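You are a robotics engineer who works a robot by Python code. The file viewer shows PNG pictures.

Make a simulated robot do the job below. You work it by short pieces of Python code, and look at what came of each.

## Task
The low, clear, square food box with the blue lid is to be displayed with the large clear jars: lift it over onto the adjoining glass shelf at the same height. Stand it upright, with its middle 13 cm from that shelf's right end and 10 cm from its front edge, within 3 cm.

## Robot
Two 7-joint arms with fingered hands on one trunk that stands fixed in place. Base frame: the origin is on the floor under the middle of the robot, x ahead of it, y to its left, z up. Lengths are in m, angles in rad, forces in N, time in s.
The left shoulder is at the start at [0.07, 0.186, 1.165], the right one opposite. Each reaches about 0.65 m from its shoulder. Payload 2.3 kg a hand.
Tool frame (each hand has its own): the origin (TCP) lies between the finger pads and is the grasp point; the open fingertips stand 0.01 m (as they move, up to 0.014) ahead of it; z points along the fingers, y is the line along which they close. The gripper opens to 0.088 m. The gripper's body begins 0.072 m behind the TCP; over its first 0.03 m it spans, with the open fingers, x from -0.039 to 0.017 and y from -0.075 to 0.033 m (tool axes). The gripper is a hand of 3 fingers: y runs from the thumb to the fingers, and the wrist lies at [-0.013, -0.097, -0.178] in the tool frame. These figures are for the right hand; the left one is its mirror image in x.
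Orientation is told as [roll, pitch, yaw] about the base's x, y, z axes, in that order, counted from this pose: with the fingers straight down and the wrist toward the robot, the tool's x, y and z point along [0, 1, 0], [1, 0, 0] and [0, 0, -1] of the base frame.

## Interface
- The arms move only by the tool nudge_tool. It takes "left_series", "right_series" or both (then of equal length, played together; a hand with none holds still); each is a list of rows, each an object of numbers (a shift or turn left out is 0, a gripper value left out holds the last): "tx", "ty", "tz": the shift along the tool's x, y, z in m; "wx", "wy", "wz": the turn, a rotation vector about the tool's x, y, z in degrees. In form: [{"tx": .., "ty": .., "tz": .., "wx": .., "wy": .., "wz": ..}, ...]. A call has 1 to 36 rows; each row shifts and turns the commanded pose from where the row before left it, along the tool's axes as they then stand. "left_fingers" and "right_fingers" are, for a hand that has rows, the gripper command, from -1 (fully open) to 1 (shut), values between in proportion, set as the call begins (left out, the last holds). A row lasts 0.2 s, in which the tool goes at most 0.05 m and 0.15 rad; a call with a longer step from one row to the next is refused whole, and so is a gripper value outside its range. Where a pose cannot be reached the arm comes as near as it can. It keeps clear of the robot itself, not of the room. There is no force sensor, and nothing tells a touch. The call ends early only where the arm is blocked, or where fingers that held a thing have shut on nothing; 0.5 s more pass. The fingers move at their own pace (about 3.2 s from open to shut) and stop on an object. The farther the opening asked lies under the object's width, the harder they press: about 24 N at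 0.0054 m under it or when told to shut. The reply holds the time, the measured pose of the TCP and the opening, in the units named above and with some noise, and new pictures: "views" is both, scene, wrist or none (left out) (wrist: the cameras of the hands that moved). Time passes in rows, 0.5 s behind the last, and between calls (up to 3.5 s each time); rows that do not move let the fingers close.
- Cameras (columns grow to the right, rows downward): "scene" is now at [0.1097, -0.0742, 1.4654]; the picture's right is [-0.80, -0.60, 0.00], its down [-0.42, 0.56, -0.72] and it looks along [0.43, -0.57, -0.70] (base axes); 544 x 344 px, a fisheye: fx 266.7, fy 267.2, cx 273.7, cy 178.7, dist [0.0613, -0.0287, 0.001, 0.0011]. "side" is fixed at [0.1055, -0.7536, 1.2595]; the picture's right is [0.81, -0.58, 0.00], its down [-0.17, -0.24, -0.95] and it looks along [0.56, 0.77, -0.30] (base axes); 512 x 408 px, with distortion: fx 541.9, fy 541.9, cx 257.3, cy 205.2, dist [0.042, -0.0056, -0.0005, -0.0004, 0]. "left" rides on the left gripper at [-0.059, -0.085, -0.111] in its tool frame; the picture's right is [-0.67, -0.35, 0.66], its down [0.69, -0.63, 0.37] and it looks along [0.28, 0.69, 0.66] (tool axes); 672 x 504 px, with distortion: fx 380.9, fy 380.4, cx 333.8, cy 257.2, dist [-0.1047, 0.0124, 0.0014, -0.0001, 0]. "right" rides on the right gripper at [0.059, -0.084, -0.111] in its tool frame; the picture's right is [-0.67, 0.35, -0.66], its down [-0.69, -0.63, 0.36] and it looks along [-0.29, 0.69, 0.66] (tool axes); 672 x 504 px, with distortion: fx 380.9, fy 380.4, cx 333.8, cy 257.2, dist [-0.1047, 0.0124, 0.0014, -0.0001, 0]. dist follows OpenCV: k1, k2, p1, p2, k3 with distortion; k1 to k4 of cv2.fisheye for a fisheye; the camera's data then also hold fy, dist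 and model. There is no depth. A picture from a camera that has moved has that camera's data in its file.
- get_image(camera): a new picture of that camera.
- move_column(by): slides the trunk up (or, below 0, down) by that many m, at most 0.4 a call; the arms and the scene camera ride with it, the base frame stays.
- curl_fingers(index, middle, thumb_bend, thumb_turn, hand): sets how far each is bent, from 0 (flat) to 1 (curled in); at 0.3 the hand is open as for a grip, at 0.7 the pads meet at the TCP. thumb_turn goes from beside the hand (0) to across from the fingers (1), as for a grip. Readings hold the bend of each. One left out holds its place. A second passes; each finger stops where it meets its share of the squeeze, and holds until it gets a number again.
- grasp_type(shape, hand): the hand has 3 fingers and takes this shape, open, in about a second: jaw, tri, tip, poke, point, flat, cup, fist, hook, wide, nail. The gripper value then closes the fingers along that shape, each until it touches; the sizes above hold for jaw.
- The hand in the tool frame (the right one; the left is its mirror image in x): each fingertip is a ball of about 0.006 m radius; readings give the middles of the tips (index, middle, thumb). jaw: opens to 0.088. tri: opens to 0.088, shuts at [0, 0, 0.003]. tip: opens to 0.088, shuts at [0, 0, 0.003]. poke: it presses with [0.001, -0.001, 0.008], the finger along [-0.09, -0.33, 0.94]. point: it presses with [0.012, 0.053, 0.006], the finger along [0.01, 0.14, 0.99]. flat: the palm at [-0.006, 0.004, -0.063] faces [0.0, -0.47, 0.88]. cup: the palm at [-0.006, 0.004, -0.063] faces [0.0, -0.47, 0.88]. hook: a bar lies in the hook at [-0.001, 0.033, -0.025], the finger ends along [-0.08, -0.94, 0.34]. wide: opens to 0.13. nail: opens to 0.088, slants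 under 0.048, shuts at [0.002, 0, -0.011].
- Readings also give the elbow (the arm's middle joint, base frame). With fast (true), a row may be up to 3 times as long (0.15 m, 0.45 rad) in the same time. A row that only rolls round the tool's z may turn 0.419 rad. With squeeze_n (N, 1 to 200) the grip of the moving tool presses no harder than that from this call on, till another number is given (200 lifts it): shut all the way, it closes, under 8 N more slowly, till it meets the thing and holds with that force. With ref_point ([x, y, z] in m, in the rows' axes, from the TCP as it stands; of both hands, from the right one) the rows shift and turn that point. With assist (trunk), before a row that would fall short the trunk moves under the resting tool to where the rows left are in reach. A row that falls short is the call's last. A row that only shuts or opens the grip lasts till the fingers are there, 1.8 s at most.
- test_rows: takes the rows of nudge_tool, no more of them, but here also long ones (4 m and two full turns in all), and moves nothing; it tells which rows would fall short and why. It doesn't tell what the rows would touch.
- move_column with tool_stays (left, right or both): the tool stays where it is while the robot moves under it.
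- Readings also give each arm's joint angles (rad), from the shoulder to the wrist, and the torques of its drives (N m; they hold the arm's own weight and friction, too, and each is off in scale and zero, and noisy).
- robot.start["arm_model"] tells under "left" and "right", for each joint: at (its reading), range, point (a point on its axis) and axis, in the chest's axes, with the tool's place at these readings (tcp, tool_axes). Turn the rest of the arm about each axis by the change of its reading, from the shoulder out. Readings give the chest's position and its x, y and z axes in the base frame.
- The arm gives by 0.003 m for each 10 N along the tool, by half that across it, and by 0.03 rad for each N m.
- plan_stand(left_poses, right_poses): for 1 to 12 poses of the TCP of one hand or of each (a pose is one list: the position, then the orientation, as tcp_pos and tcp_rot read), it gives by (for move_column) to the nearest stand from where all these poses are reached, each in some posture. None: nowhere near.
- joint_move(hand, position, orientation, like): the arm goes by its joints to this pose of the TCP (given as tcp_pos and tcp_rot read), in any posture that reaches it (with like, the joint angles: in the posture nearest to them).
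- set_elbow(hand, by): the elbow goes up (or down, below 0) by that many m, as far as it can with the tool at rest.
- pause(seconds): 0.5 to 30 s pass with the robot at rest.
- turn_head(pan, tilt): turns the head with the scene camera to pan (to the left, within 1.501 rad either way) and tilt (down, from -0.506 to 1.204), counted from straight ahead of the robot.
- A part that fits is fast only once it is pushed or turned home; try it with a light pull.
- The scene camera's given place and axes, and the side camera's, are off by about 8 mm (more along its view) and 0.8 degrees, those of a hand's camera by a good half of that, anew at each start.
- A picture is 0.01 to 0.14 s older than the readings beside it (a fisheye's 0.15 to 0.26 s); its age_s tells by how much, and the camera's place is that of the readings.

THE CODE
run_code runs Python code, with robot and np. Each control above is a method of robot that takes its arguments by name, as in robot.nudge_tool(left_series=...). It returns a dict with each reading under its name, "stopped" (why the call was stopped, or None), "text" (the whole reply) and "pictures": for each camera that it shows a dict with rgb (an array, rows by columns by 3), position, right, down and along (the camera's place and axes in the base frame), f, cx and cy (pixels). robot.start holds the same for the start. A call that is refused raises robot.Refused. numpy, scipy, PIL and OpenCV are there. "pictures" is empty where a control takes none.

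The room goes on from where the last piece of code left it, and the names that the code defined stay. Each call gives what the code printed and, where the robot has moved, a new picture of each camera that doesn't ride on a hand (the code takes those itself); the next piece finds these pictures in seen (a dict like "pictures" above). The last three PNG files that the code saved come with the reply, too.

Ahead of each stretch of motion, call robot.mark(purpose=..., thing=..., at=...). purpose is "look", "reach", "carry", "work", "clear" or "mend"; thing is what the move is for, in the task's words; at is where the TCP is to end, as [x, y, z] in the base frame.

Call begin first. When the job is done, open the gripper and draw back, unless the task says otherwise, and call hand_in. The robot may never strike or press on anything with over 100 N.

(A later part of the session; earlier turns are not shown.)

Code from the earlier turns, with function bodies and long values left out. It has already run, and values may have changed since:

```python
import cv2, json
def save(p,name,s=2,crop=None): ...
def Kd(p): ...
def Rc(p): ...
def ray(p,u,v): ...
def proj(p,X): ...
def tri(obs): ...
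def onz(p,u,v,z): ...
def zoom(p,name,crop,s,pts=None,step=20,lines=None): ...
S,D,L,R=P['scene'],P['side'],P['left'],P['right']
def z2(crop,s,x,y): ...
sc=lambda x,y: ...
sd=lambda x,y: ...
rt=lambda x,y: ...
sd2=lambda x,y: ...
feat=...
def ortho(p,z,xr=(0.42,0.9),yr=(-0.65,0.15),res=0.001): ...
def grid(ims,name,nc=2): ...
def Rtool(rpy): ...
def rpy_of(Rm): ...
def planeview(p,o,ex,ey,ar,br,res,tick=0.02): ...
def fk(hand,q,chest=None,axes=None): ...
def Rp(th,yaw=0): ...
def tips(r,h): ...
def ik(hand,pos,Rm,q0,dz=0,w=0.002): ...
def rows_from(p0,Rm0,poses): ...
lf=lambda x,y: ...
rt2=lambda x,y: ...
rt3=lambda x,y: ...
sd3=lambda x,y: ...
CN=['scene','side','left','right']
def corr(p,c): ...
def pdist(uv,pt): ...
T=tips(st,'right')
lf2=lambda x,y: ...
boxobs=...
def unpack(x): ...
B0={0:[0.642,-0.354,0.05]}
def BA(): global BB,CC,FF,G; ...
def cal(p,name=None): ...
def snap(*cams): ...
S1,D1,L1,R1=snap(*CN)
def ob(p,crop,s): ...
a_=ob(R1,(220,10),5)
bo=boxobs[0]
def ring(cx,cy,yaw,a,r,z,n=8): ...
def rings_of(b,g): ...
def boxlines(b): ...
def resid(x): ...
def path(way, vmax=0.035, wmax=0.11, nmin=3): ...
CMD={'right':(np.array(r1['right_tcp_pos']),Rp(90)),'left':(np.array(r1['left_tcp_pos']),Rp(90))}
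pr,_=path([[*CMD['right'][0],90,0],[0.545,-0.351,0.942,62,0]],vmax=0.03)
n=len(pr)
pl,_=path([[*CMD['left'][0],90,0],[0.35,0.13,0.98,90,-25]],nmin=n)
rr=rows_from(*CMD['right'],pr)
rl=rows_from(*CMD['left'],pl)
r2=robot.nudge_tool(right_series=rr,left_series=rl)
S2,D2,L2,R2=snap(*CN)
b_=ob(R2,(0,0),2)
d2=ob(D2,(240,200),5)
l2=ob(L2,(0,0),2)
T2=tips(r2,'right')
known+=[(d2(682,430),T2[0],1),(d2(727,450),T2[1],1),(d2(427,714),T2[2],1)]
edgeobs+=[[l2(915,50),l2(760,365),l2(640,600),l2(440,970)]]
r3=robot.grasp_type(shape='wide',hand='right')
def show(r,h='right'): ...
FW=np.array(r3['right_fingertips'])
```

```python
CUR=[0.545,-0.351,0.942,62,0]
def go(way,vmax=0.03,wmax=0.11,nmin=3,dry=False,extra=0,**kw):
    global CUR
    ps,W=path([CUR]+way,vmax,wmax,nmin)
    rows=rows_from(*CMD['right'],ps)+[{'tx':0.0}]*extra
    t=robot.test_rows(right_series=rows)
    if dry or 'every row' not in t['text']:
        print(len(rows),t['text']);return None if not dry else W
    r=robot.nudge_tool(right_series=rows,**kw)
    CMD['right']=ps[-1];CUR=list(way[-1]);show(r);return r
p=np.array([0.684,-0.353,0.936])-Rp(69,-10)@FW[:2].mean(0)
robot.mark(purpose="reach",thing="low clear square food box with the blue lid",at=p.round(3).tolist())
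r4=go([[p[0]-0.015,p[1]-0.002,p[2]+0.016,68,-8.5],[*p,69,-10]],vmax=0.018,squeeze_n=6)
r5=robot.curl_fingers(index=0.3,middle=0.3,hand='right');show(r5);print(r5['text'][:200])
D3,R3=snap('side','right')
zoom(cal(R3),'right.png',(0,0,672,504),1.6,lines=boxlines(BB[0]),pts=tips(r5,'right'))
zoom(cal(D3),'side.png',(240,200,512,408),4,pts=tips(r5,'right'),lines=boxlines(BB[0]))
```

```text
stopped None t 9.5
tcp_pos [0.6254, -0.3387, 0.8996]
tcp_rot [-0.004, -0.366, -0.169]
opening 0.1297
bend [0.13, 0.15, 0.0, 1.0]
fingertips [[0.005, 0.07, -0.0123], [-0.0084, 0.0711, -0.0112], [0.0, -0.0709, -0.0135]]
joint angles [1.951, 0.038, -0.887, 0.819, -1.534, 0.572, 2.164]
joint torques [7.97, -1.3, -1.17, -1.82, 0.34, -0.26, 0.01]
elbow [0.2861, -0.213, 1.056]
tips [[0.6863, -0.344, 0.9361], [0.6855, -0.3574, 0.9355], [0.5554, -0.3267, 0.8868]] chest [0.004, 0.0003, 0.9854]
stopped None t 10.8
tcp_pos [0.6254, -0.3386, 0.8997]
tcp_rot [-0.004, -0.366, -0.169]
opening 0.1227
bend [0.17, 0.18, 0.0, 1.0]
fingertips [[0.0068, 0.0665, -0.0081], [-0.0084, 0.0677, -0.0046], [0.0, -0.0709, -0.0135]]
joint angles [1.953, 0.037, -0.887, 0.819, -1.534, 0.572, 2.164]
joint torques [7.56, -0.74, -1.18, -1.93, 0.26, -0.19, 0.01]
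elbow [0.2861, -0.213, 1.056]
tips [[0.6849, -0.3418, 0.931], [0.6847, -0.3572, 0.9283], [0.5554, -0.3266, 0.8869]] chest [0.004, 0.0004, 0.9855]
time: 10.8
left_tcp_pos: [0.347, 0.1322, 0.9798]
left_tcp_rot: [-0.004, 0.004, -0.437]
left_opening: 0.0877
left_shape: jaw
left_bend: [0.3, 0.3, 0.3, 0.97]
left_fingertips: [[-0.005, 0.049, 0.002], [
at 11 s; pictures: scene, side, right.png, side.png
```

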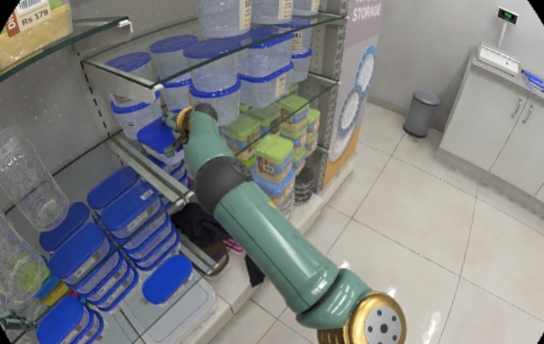

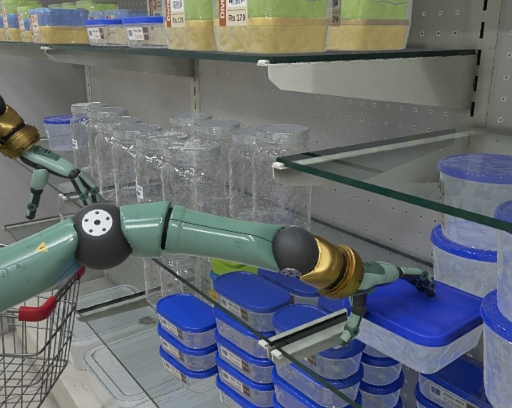

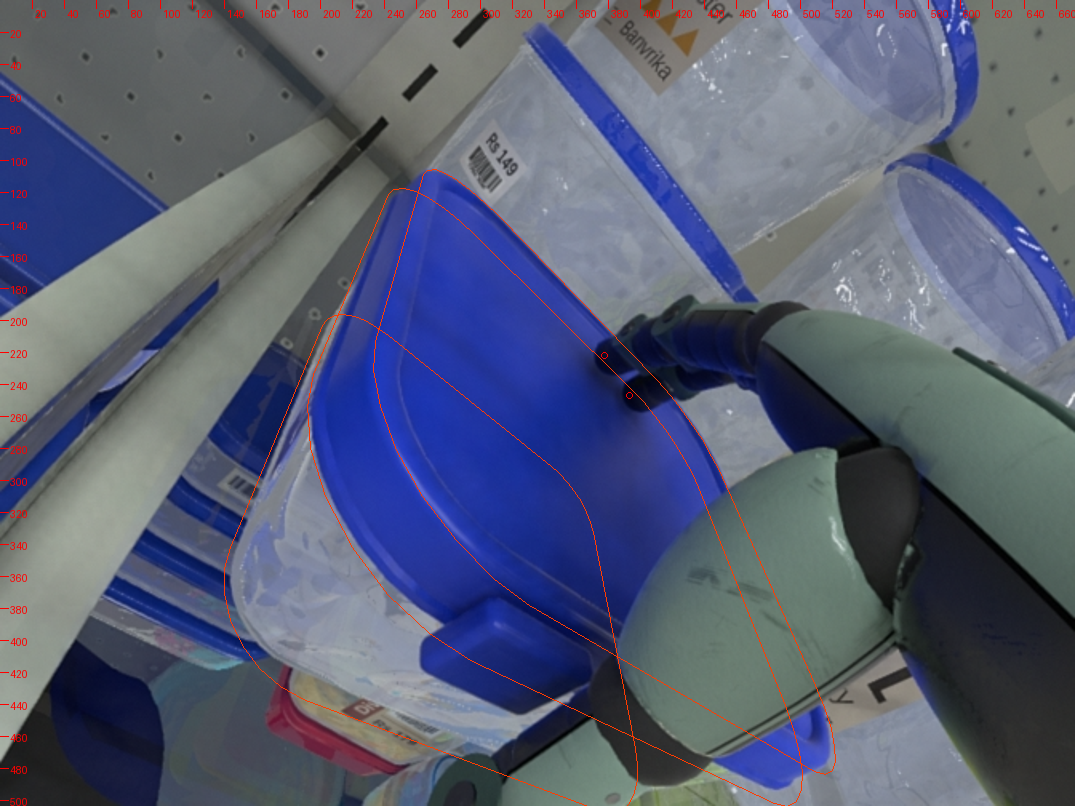

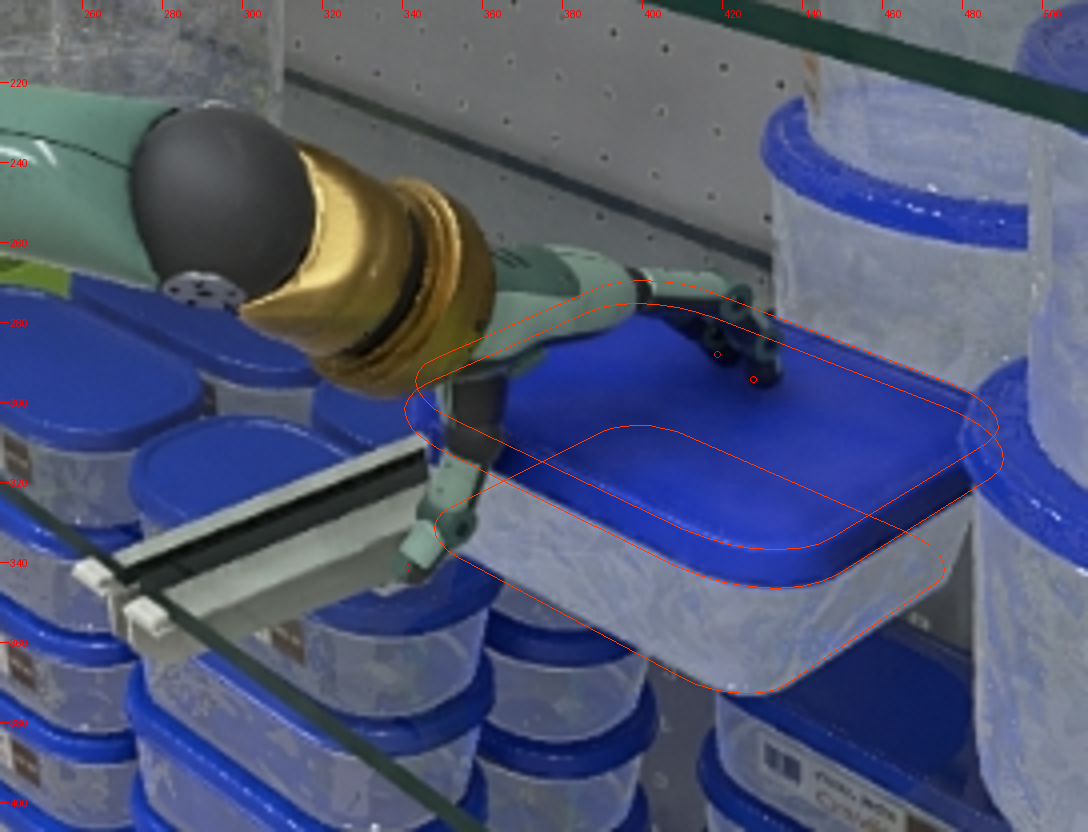

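```python
r6=robot.pause(seconds=0.5);show(r6)
D3,R3=snap('side','right')
zoom(cal(R3),'right.png',(0,0,672,504),1.6,lines=boxlines(BB[0]),pts=tips(r6,'right'))
```

```text
stopped None t 11.3
tcp_pos [0.6251, -0.3405, 0.9011]
tcp_rot [-0.003, -0.373, -0.169]
opening 0.1201
bend [0.2, 0.19, 0.0, 1.0]
fingertips [[0.0064, 0.0643, -0.0071], [-0.0091, 0.067, -0.0048], [0.0, -0.0709, -0.0135]]
joint angles [1.953, 0.037, -0.887, 0.819, -1.532, 0.571, 2.161]
joint torques [6.71, -0.59, -0.97, -1.33, 0.11, 0.0, 0.0]
elbow [0.2861, -0.213, 1.056]
tips [[0.6827, -0.3438, 0.9311], [0.6833, -0.3597, 0.93], [0.5552, -0.3285, 0.8878]] chest [0.0039, 0.0005, 0.9855]
at 11 s; pictures: scene, side, right.png
```

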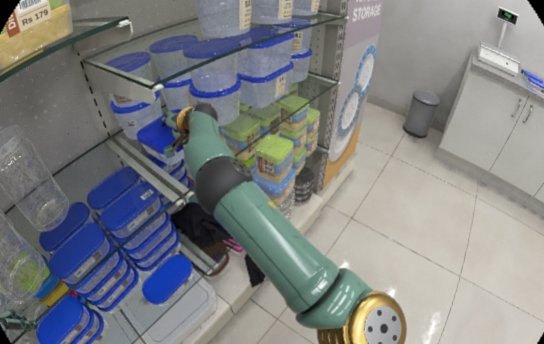

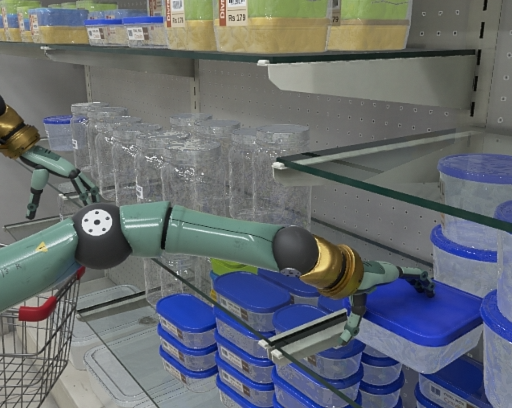

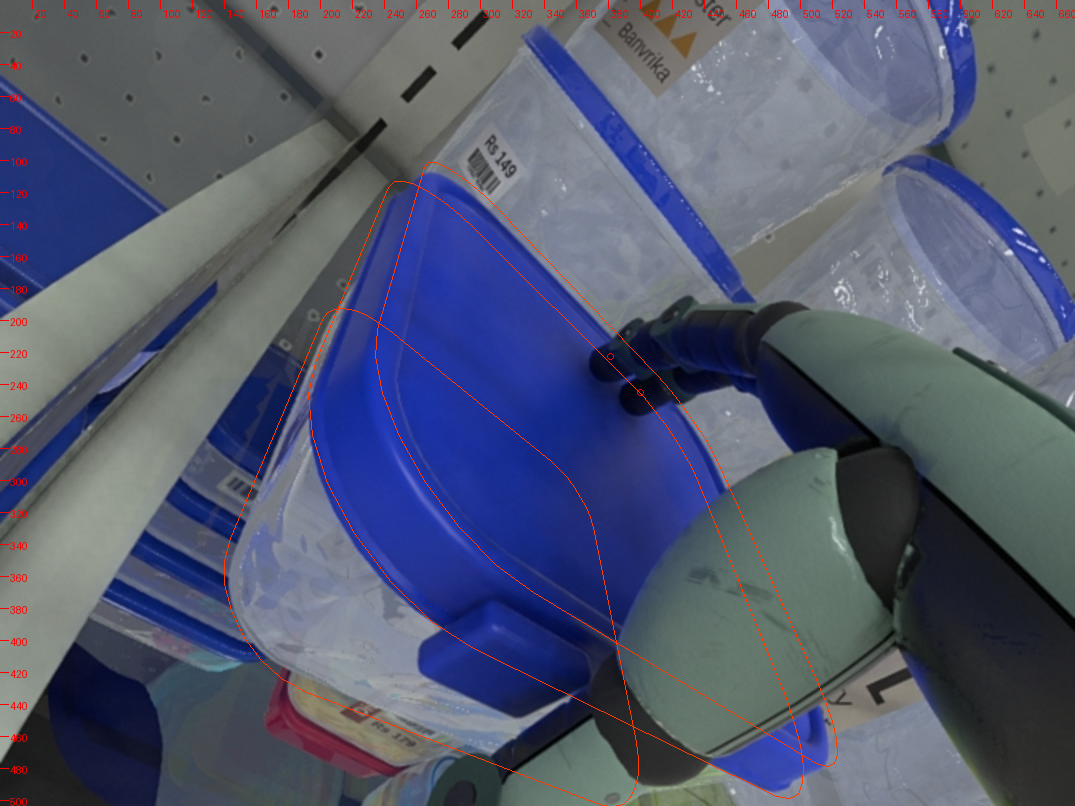

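```python
e=[CUR[0]-0.127,CUR[1]+0.002,CUR[2],69,-10]
robot.mark(purpose="work",thing="low clear square food box with the blue lid",at=np.round(e[:3],3).tolist())
r7=go([e],vmax=0.012)
S4,D4,R4=snap('scene','side','right')
b1=BB[0]+[-0.127,0.002,0]
zoom(cal(R4),'right.png',(0,0,672,504),2,lines=boxlines(b1),pts=tips(r7,'right'))
zoom(cal(D4),'side.png',(240,230,512,408),5,pts=tips(r7,'right'),lines=boxlines(b1))
```

```text
stopped None t 14.2
tcp_pos [0.4961, -0.3375, 0.9018]
tcp_rot [0.002, -0.369, -0.174]
opening 0.1198
bend [0.2, 0.19, 0.0, 1.0]
fingertips [[0.0058, 0.0633, -0.0059], [-0.009, 0.0667, -0.0043], [0.0, -0.0709, -0.0135]]
joint angles [2.37, -0.162, -0.824, 1.838, -0.993, 0.78, 1.251]
joint torques [4.48, -0.49, -1.19, -1.17, -0.24, -0.1, 0.05]
elbow [0.2397, -0.1658, 1.1398]
tips [[0.5531, -0.3417, 0.9301], [0.5543, -0.3569, 0.9299], [0.4262, -0.3252, 0.8888]] chest [0.0037, 0.0001, 0.9864]
at 14 s; pictures: scene, side, right.png, side.png
```

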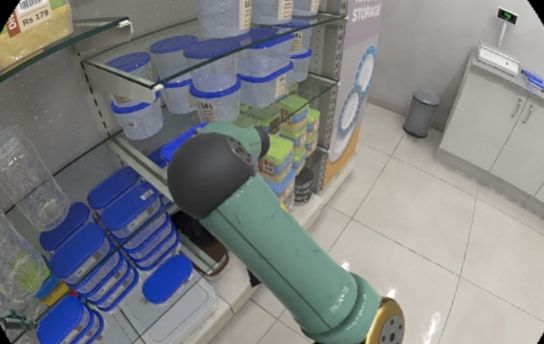

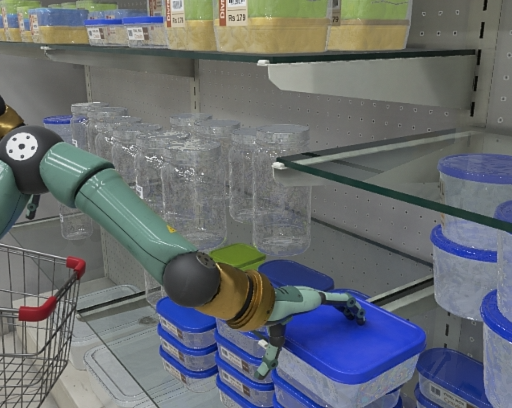

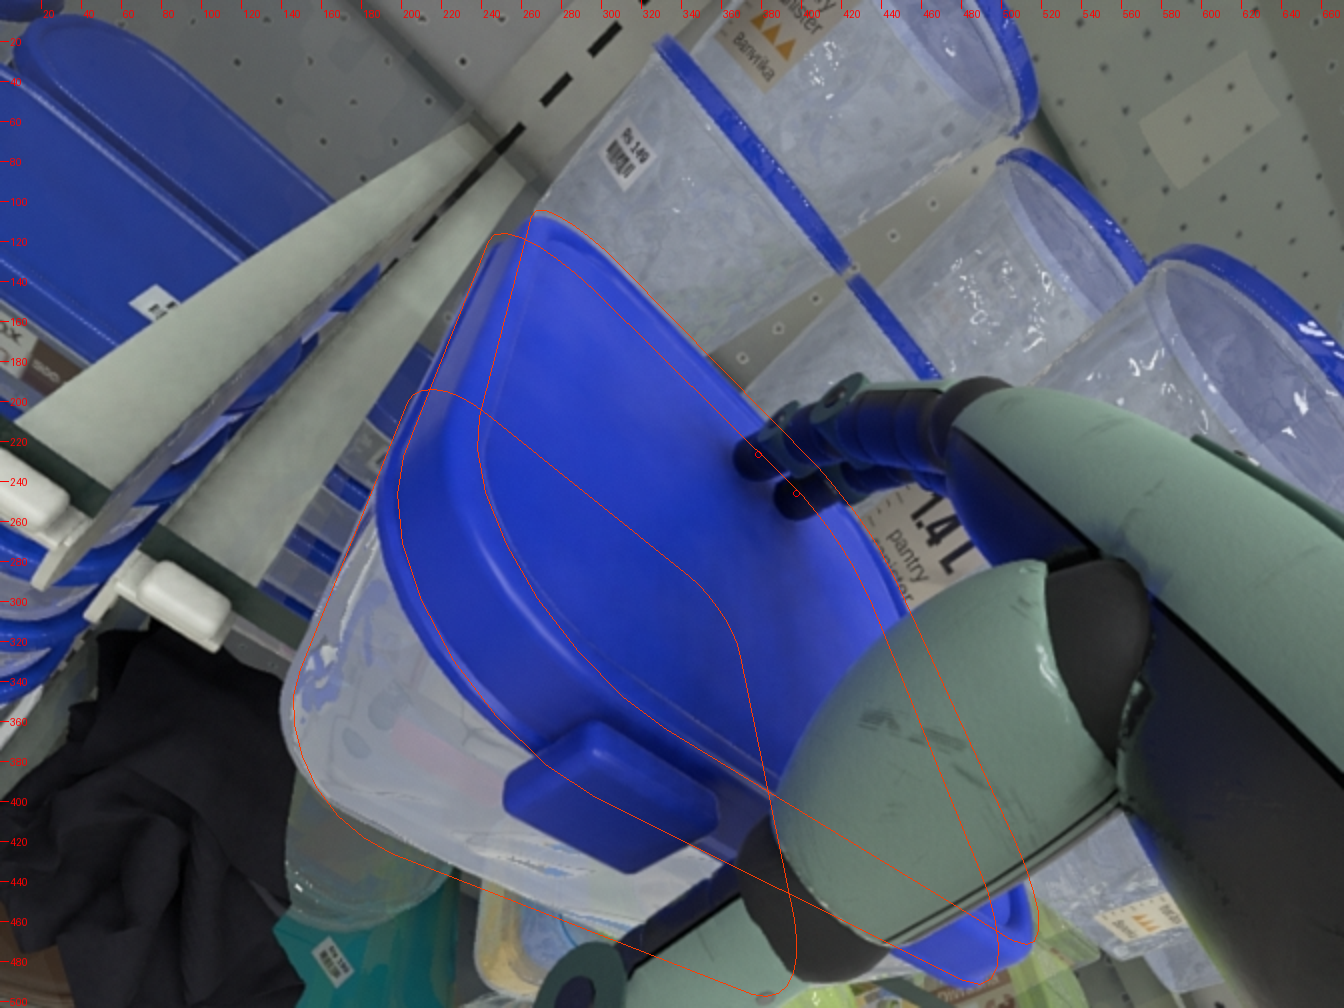

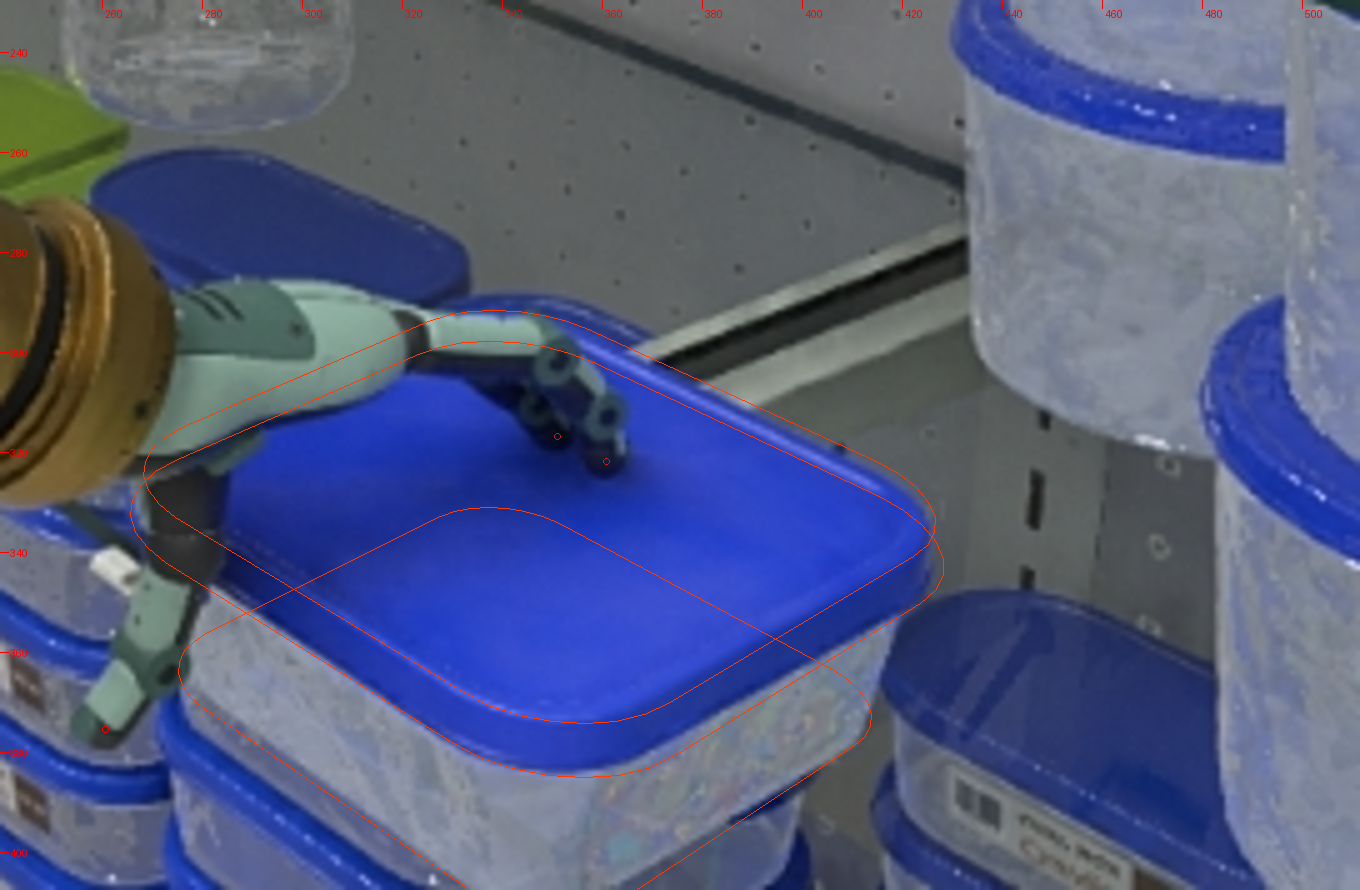

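```python
c_=ob(R4,(0,0),2); d4=ob(D4,(240,230),5); T4=tips(r7,'right')
known+=[(d4(553,435),T4[0],1),(d4(605,460),T4[1],1),(d4(102,727),T4[2],1)]
feat['rs149']+=[c_(627,153)];feat['slot1']+=[c_(556,90)];feat['clipR']+=[c_(180,597)]
feat['cornerR']=[c_(150,535),a_(308,513),rt(186,858)];feat['cornerL']=[c_(98,502),a_(266,466),rt(149,833)]
boxobs[1]={'top':[[c_(*p) for p in [(540,213),(600,254),(680,335),(880,560),(903,610)]],[d4(*p) for p in [(500,311),(600,343),(750,408),(880,472),(930,520),(300,600),(420,678),(700,690),(850,590)]]],
 'skirt':[[c_(*p) for p in [(377,510),(400,610),(470,715),(960,982)]],[d4(*p) for p in [(260,615),(400,710),(500,764),(580,775),(660,750),(800,671),(900,612)]]],
 'bot':[[c_(*p) for p in [(280,705),(315,805),(420,857),(550,905)]],[d4(760,805),d4(850,745)]]}
B0[1]=[0.534,-0.349,0.06]
edgeobs[3]=edgeobs[3][:4]
edgeobs+=[[c_(50,467),c_(200,570),c_(280,622)]]
BA()
```

```text
rms 1.2514357402046399 max 13.98939024917143
scene [ 0.0027 -0.0006  0.0028 -0.0046 -0.017  -0.0025]
side [-0.0072 -0.0067 -0.0005 -0.0097  0.0205 -0.0041]
left [ 0.0013 -0.0009 -0.0062  0.0003 -0.004  -0.0088]
right [-0.0016 -0.0053  0.0156  0.004   0.0059 -0.0017]
a 0.0786 +- 0.0003
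r 0.0322 +- 0.0012
zt 0.9247 +- 0.0005
zs 0.9145 +- 0.0006
ab 0.0643 +- 0.0005
rb 0.0163 +- 0.0014
zg 0.8669 +- 0.0008
xe 0.5015 +- 0.0008
ye -0.0051 +- 0.0024
box 0 [ 0.6637 -0.3536  0.0649] [0.0008 0.0006 0.0064]
box 1 [ 0.5357 -0.3488  0.0587] [0.0006 0.0005 0.0054]
clipL [ 0.4964 -0.2367  0.861 ]
clipR [ 0.4965 -0.2671  0.8601]
tab [ 0.5817 -0.3206  0.9157]
upclip [ 0.494  -0.2673  1.1161]
upcorner [ 0.5003 -0.2573  1.1215]
topclip [ 0.4922 -0.2353  1.2309]
price [ 0.6461 -0.2176  0.7988]
backjoint [ 0.8993 -0.2515  0.8613]
slot1 [ 0.9065 -0.2522  0.9087]
rs149 [ 0.7821 -0.2952  0.9274]
lowclipL [ 0.499  -0.2375  0.5154]
lowclipR [ 0.4984 -0.2663  0.5165]
cornerR [ 0.499  -0.2576  0.8656]
cornerL [ 0.4966 -0.2487  0.8678]
at 14 s; pictures: none, as the robot has not moved
```

```python
way=[[CUR[0]-0.002,-0.338,0.908,62,-9],[0.478,-0.345,0.902,35,-3],[0.476,-0.350,0.896,10,2],[0.482,-0.351,0.895,1,3.4]]
W=go(way,vmax=0.008,wmax=0.11,dry=True)
caps=[((-0.071,-0.0135),(-0.045,-0.05),0.009),((-0.045,-0.05),(-0.028,-0.072),0.013),((-0.028,-0.08),(0.028,-0.063),0.009),((0.028,-0.063),(0.056,-0.04),0.007),((0.056,-0.04),(0.07,-0.012),0.006)]
boxpoly=np.array([[0.471,0.867],[0.462,0.908],[0.451,0.908],[0.451,0.922],[0.458,0.925],[0.614,0.924],[0.6,0.867]],np.float32)*1000
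glass=np.array([[0.498,0.868],[0.9,0.868],[0.9,0.858],[0.498,0.858]],np.float32)*1000
def clear(w,caps,poly):
    Rm=Rp(w[3],w[4]);out=[]
    for a,b,r in caps:
        m=1
        for t in np.linspace(0,1,8):
            q=np.array(a)*(1-t)+np.array(b)*t;X=w[:3]+Rm@[0,q[0],q[1]]
            m=min(m,-cv2.pointPolygonTest(poly,(float(X[0]*1000),float(X[2]*1000)),True)/1000-r)
        out.append(round(m,3))
    return out
for w in W: print(w.round(3),clear(w,caps,boxpoly),min(clear(w,caps,glass)))
allw=way+[[0.482,-0.351,0.93,1,3.4],[0.482,-0.119,0.93,1,0],[0.482,-0.119,0.895,1,0],[0.44,-0.119,0.895,5,0],[0.44,-0.119,0.93,20,0],[0.54,-0.119,0.94,20,0]]
print(robot.test_rows(right_series=rows_from(*CMD['right'],[(np.array(w[:3]),Rp(w[3],w[4])) for w in allw]))['text'])
```

```text
14 every row is in reach
right fingertips at the last pose, as now bent (base frame): [[0.477, -0.344, 0.957], [0.479, -0.359, 0.961], [0.468, -0.351, 0.823]]
[ 0.497 -0.338  0.904 67.327 -9.784] [0.007, 0.004, 0.034, 0.031, 0.011] 0.064
[ 0.496 -0.338  0.908 63.275 -9.206] [0.009, 0.007, 0.036, 0.037, 0.019] 0.064
[ 0.493 -0.338  0.908 57.598 -8.186] [0.013, 0.009, 0.033, 0.04, 0.025] 0.063
[ 0.489 -0.34   0.907 51.954 -6.961] [0.018, 0.015, 0.031, 0.041, 0.029] 0.064
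[ 0.484 -0.341  0.905 46.328 -5.626] [0.024, 0.021, 0.029, 0.038, 0.032] 0.065
[ 0.48  -0.343  0.904 40.702 -4.278] [0.029, 0.025, 0.028, 0.034, 0.034] 0.065
[ 0.478 -0.345  0.902 35.062 -3.013] [0.033, 0.029, 0.027, 0.032, 0.036] 0.063
[ 0.477 -0.346  0.901 29.408 -1.819] [0.036, 0.032, 0.026, 0.03, 0.037] 0.06
[ 0.477 -0.348  0.899 23.751 -0.636] [0.035, 0.035, 0.025, 0.027, 0.035] 0.056
[ 0.476 -0.349  0.898 18.086  0.506] [0.034, 0.038, 0.025, 0.025, 0.032] 0.052
[ 0.476 -0.35   0.896 12.409  1.576] [0.033, 0.04, 0.025, 0.024, 0.03] 0.049
[ 0.477 -0.35   0.896  6.715  2.541] [0.031, 0.037, 0.025, 0.022, 0.028] 0.044
[ 0.481 -0.351  0.895  2.668  3.157] [0.029, 0.032, 0.023, 0.02, 0.026] 0.039
[ 0.482 -0.351  0.895  1.     3.4  ] [0.028, 0.03, 0.022, 0.018, 0.024] 0.037
every row is in reach
right fingertips at the last pose, as now bent (base frame): [[0.556, -0.112, 1.0], [0.559, -0.127, 1.003], [0.503, -0.118, 0.877]]
at 14 s; pictures: scene, side
```

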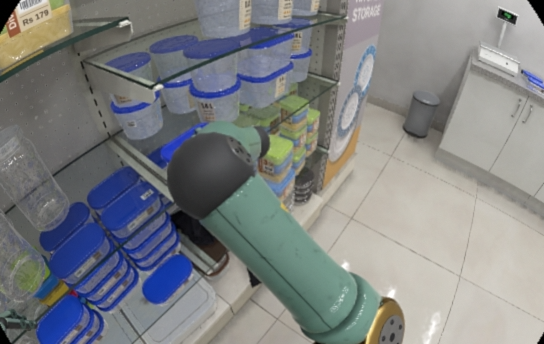

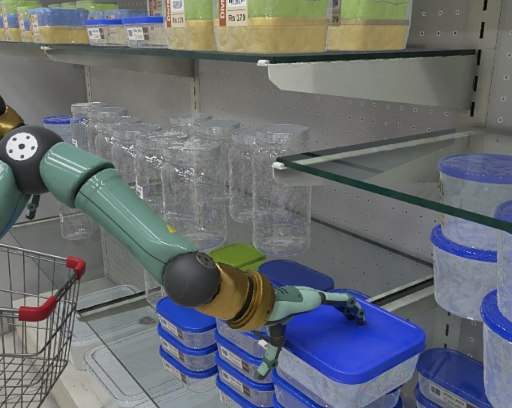

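```python
print(r7['right_shape'])
if 'jaw' not in r7['right_shape']:
    robot.mark(purpose="reach",thing="low clear square food box with the blue lid",at=[0.482,-0.351,0.895])
    r8=go(way,vmax=0.008,wmax=0.11,right_fingers=-1,squeeze_n=16)
    S5,D5,R5=snap('scene','side','right')
    EL=lambda: np.c_[np.full(30,0.499),np.linspace(-0.42,-0.02,30),np.full(30,0.867)]
    zoom(cal(R5),'right.png',(0,0,672,504),2,lines=boxlines(BB[1])+[EL()[:18]],pts=tips(r8,'right'))
    zoom(cal(D5),'side.png',(200,230,472,408),4,pts=tips(r8,'right'),lines=boxlines(BB[1]))
```

```text
fingers
stopped None t 18.1
tcp_pos [0.4803, -0.3487, 0.8941]
tcp_rot [0.149, -1.557, -0.088]
opening 0.1291
bend [0.12, 0.15, 0.0, 1.0]
fingertips [[0.0049, 0.0714, -0.0112], [-0.0089, 0.0709, -0.0111], [0.0, -0.0709, -0.0135]]
joint angles [1.806, 0.712, -0.098, 1.538, -0.721, 2.012, 0.119]
joint torques [5.64, -0.59, 0.32, -1.4, 0.03, 0.4, 0.09]
elbow [0.2404, -0.3345, 1.0008]
tips [[0.4698, -0.3446, 0.9657], [0.4707, -0.3583, 0.9651], [0.4659, -0.3494, 0.8234]] chest [0.0045, -0.0014, 0.9846]
at 18 s; pictures: scene, side, right.png, side.png
```

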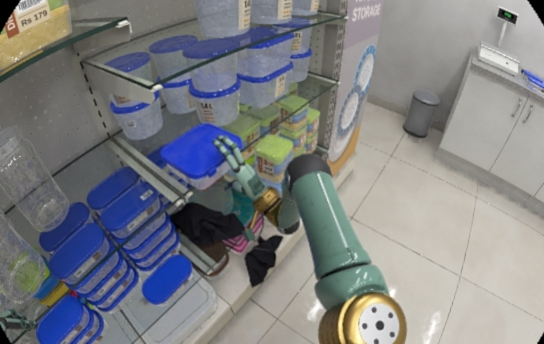

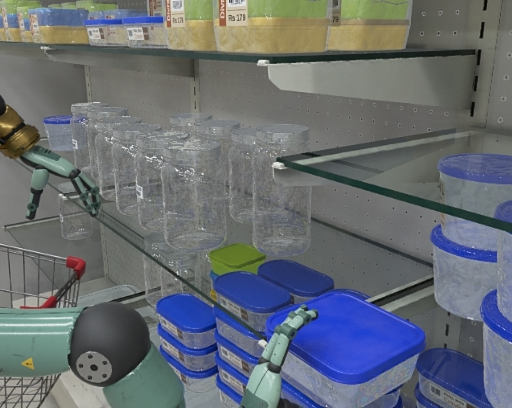

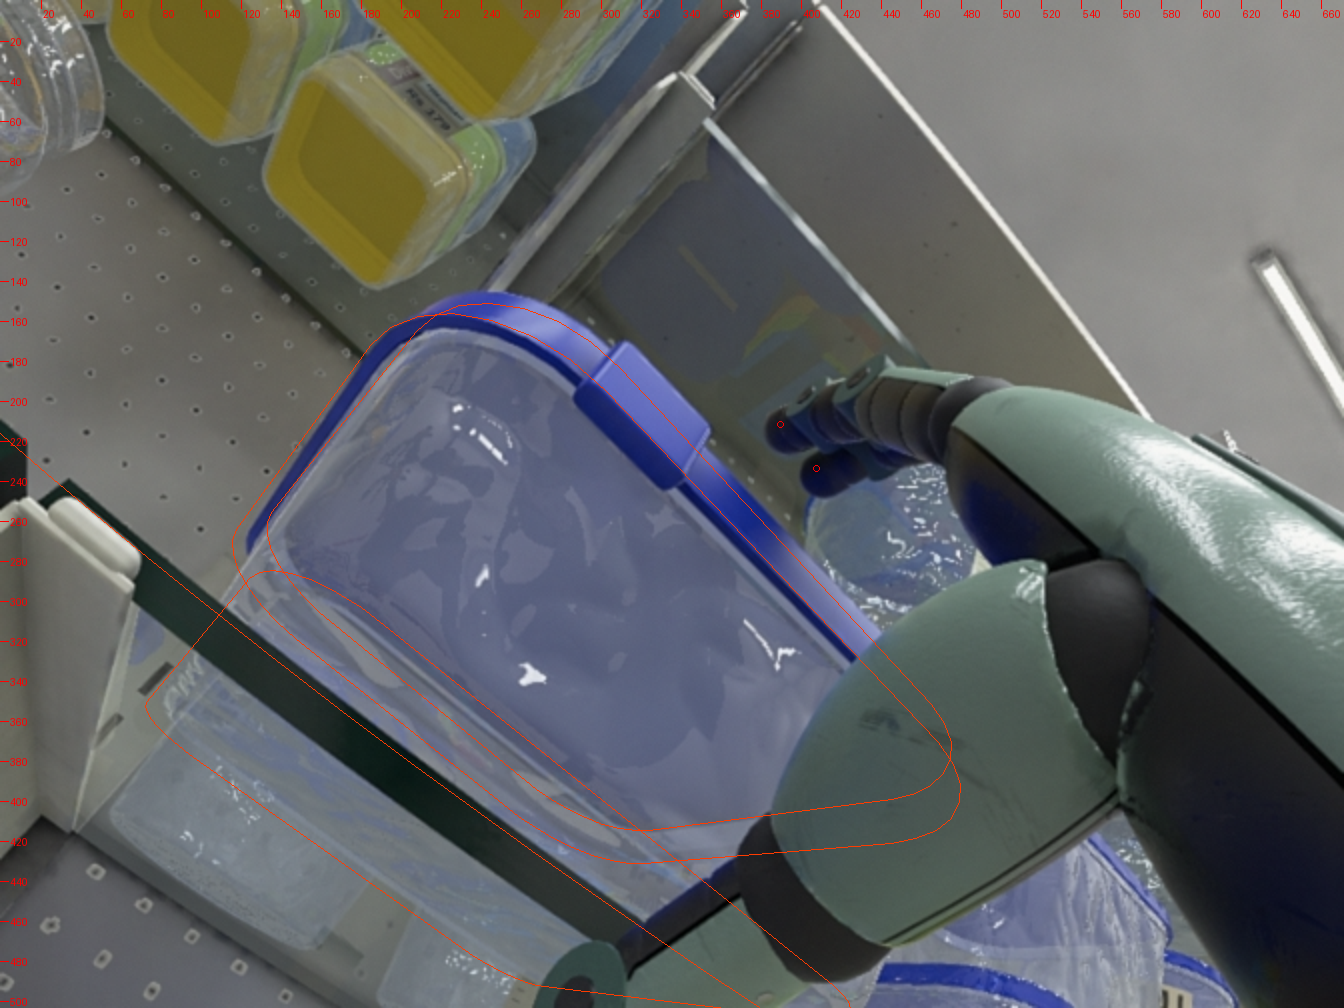

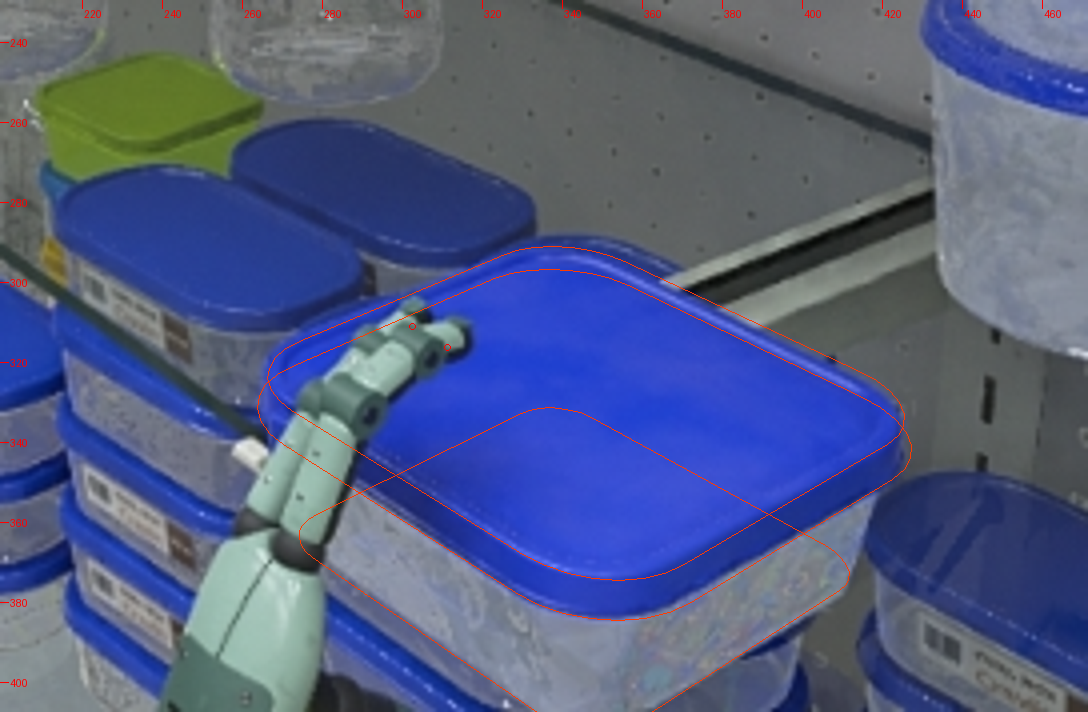

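```python
robot.mark(purpose="reach",thing="low clear square food box with the blue lid",at=[0.484,-0.351,0.895])
tgt=(np.array([0.484,-0.351,0.895]),Rp(1,3.4))
r9=robot.nudge_tool(right_series=rows_from(*CMD['right'],[tgt])+[{'tx':0.0}]*11,right_fingers=1,squeeze_n=16)
CMD['right']=tgt;CUR=[0.484,-0.351,0.895,1,3.4];show(r9);print(r9['right_shape'])
S6,D6,R6=snap('scene','side','right')
zoom(cal(R6),'right.png',(0,0,672,504),2,lines=boxlines(BB[1])+[EL()[:18]],pts=tips(r9,'right'))
zoom(cal(D6),'side.png',(200,230,472,408),4,pts=tips(r9,'right'),lines=boxlines(BB[1]))
```

```text
stopped None t 21.0
tcp_pos [0.4833, -0.3494, 0.8942]
tcp_rot [0.096, -1.557, -0.036]
opening 0.0627
bend [0.42, 0.43, 0.4, 0.98]
fingertips [[0.0052, 0.0353, 0.0028], [-0.0099, 0.0351, 0.0027], [-0.0003, -0.0392, 0.0032]]
joint angles [1.801, 0.71, -0.093, 1.525, -0.716, 2.004, 0.124]
joint torques [4.49, -1.23, 0.62, -1.16, 0.07, 0.3, 0.03]
elbow [0.2444, -0.3355, 1.0012]
tips [[0.4863, -0.3441, 0.9295], [0.4871, -0.3591, 0.9292], [0.486, -0.3495, 0.855]] chest [0.0041, -0.0012, 0.9847]
wide
at 21 s; pictures: scene, side, right.png, side.png
```

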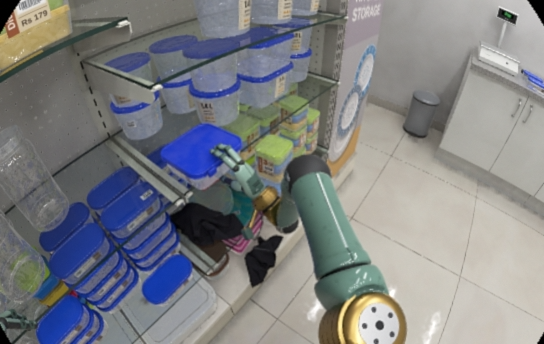

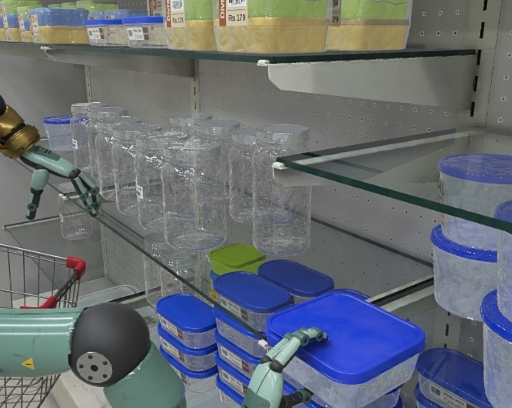

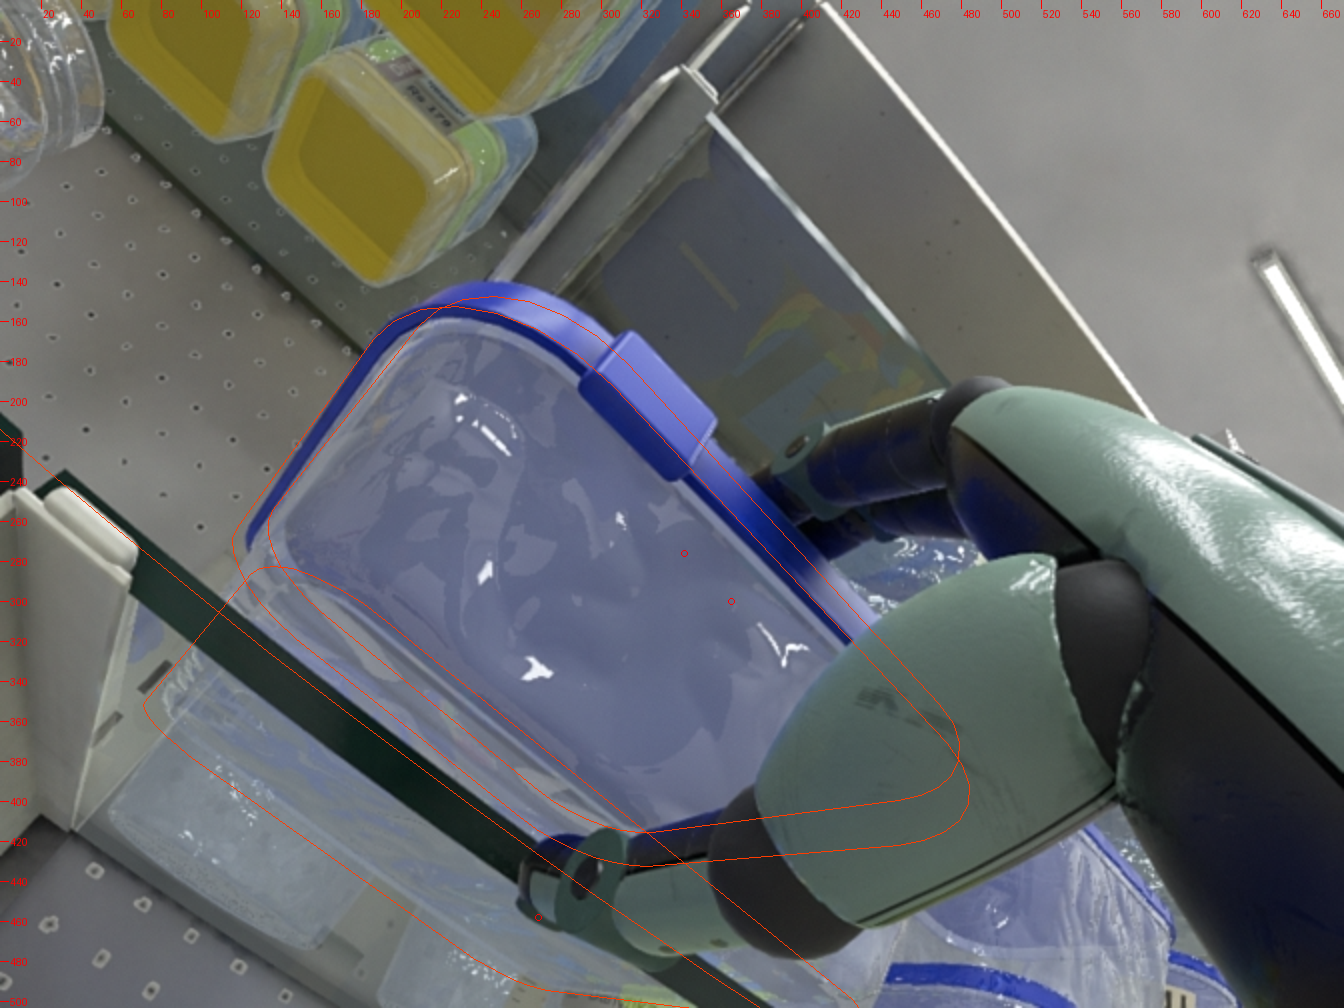

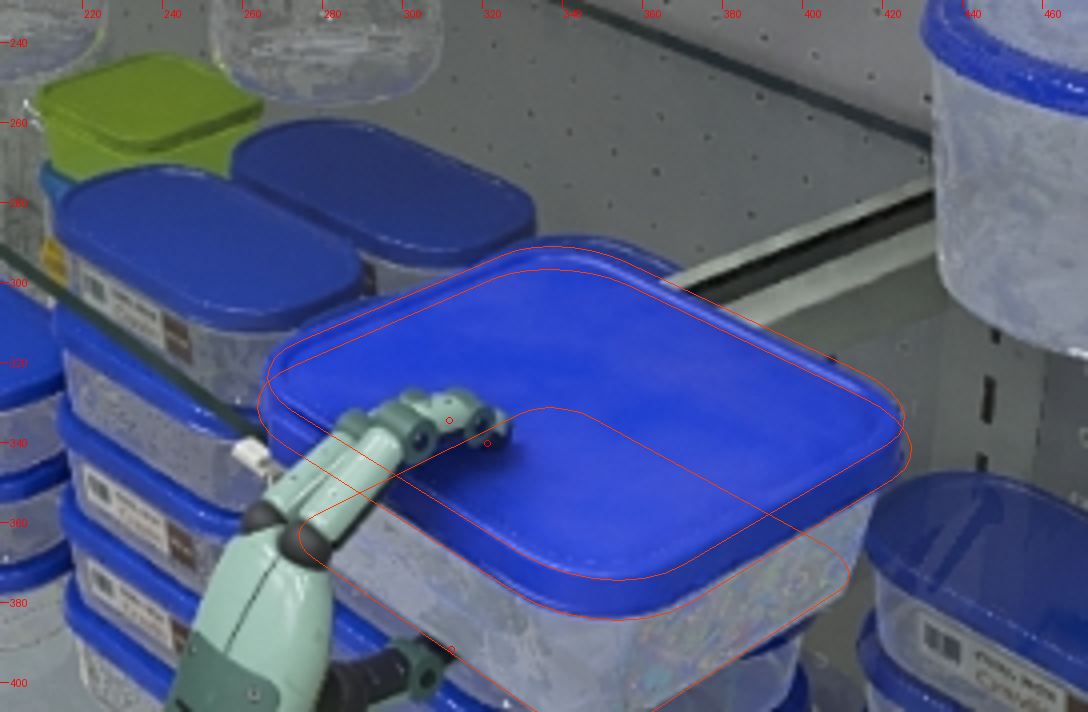

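```python
r10=robot.pause(seconds=0.6);show(r10)
D6,R6=snap('side','right')
zoom(cal(R6),'right.png',(100,120,500,504),3,pts=tips(r10,'right'))
zoom(cal(D6),'side.png',(240,270,440,408),6,pts=tips(r10,'right'),lines=boxlines(BB[1]))
```

```text
stopped None t 23.9
tcp_pos [0.4833, -0.3496, 0.8938]
tcp_rot [0.056, -1.558, 0.004]
opening 0.0508
bend [0.45, 0.44, 0.5, 1.0]
fingertips [[0.0047, 0.0338, 0.0031], [-0.0087, 0.0336, 0.0028], [-0.0001, -0.0323, 0.0034]]
joint angles [1.801, 0.71, -0.093, 1.524, -0.717, 2.004, 0.124]
joint torques [5.67, -0.94, 0.54, -0.97, 0.06, 0.39, 0.06]
elbow [0.2444, -0.3355, 1.0012]
tips [[0.4865, -0.3447, 0.9276], [0.487, -0.3581, 0.9274], [0.4863, -0.3495, 0.8615]] chest [0.0044, -0.0014, 0.9847]
at 24 s; pictures: scene, side, right.png, side.png
```

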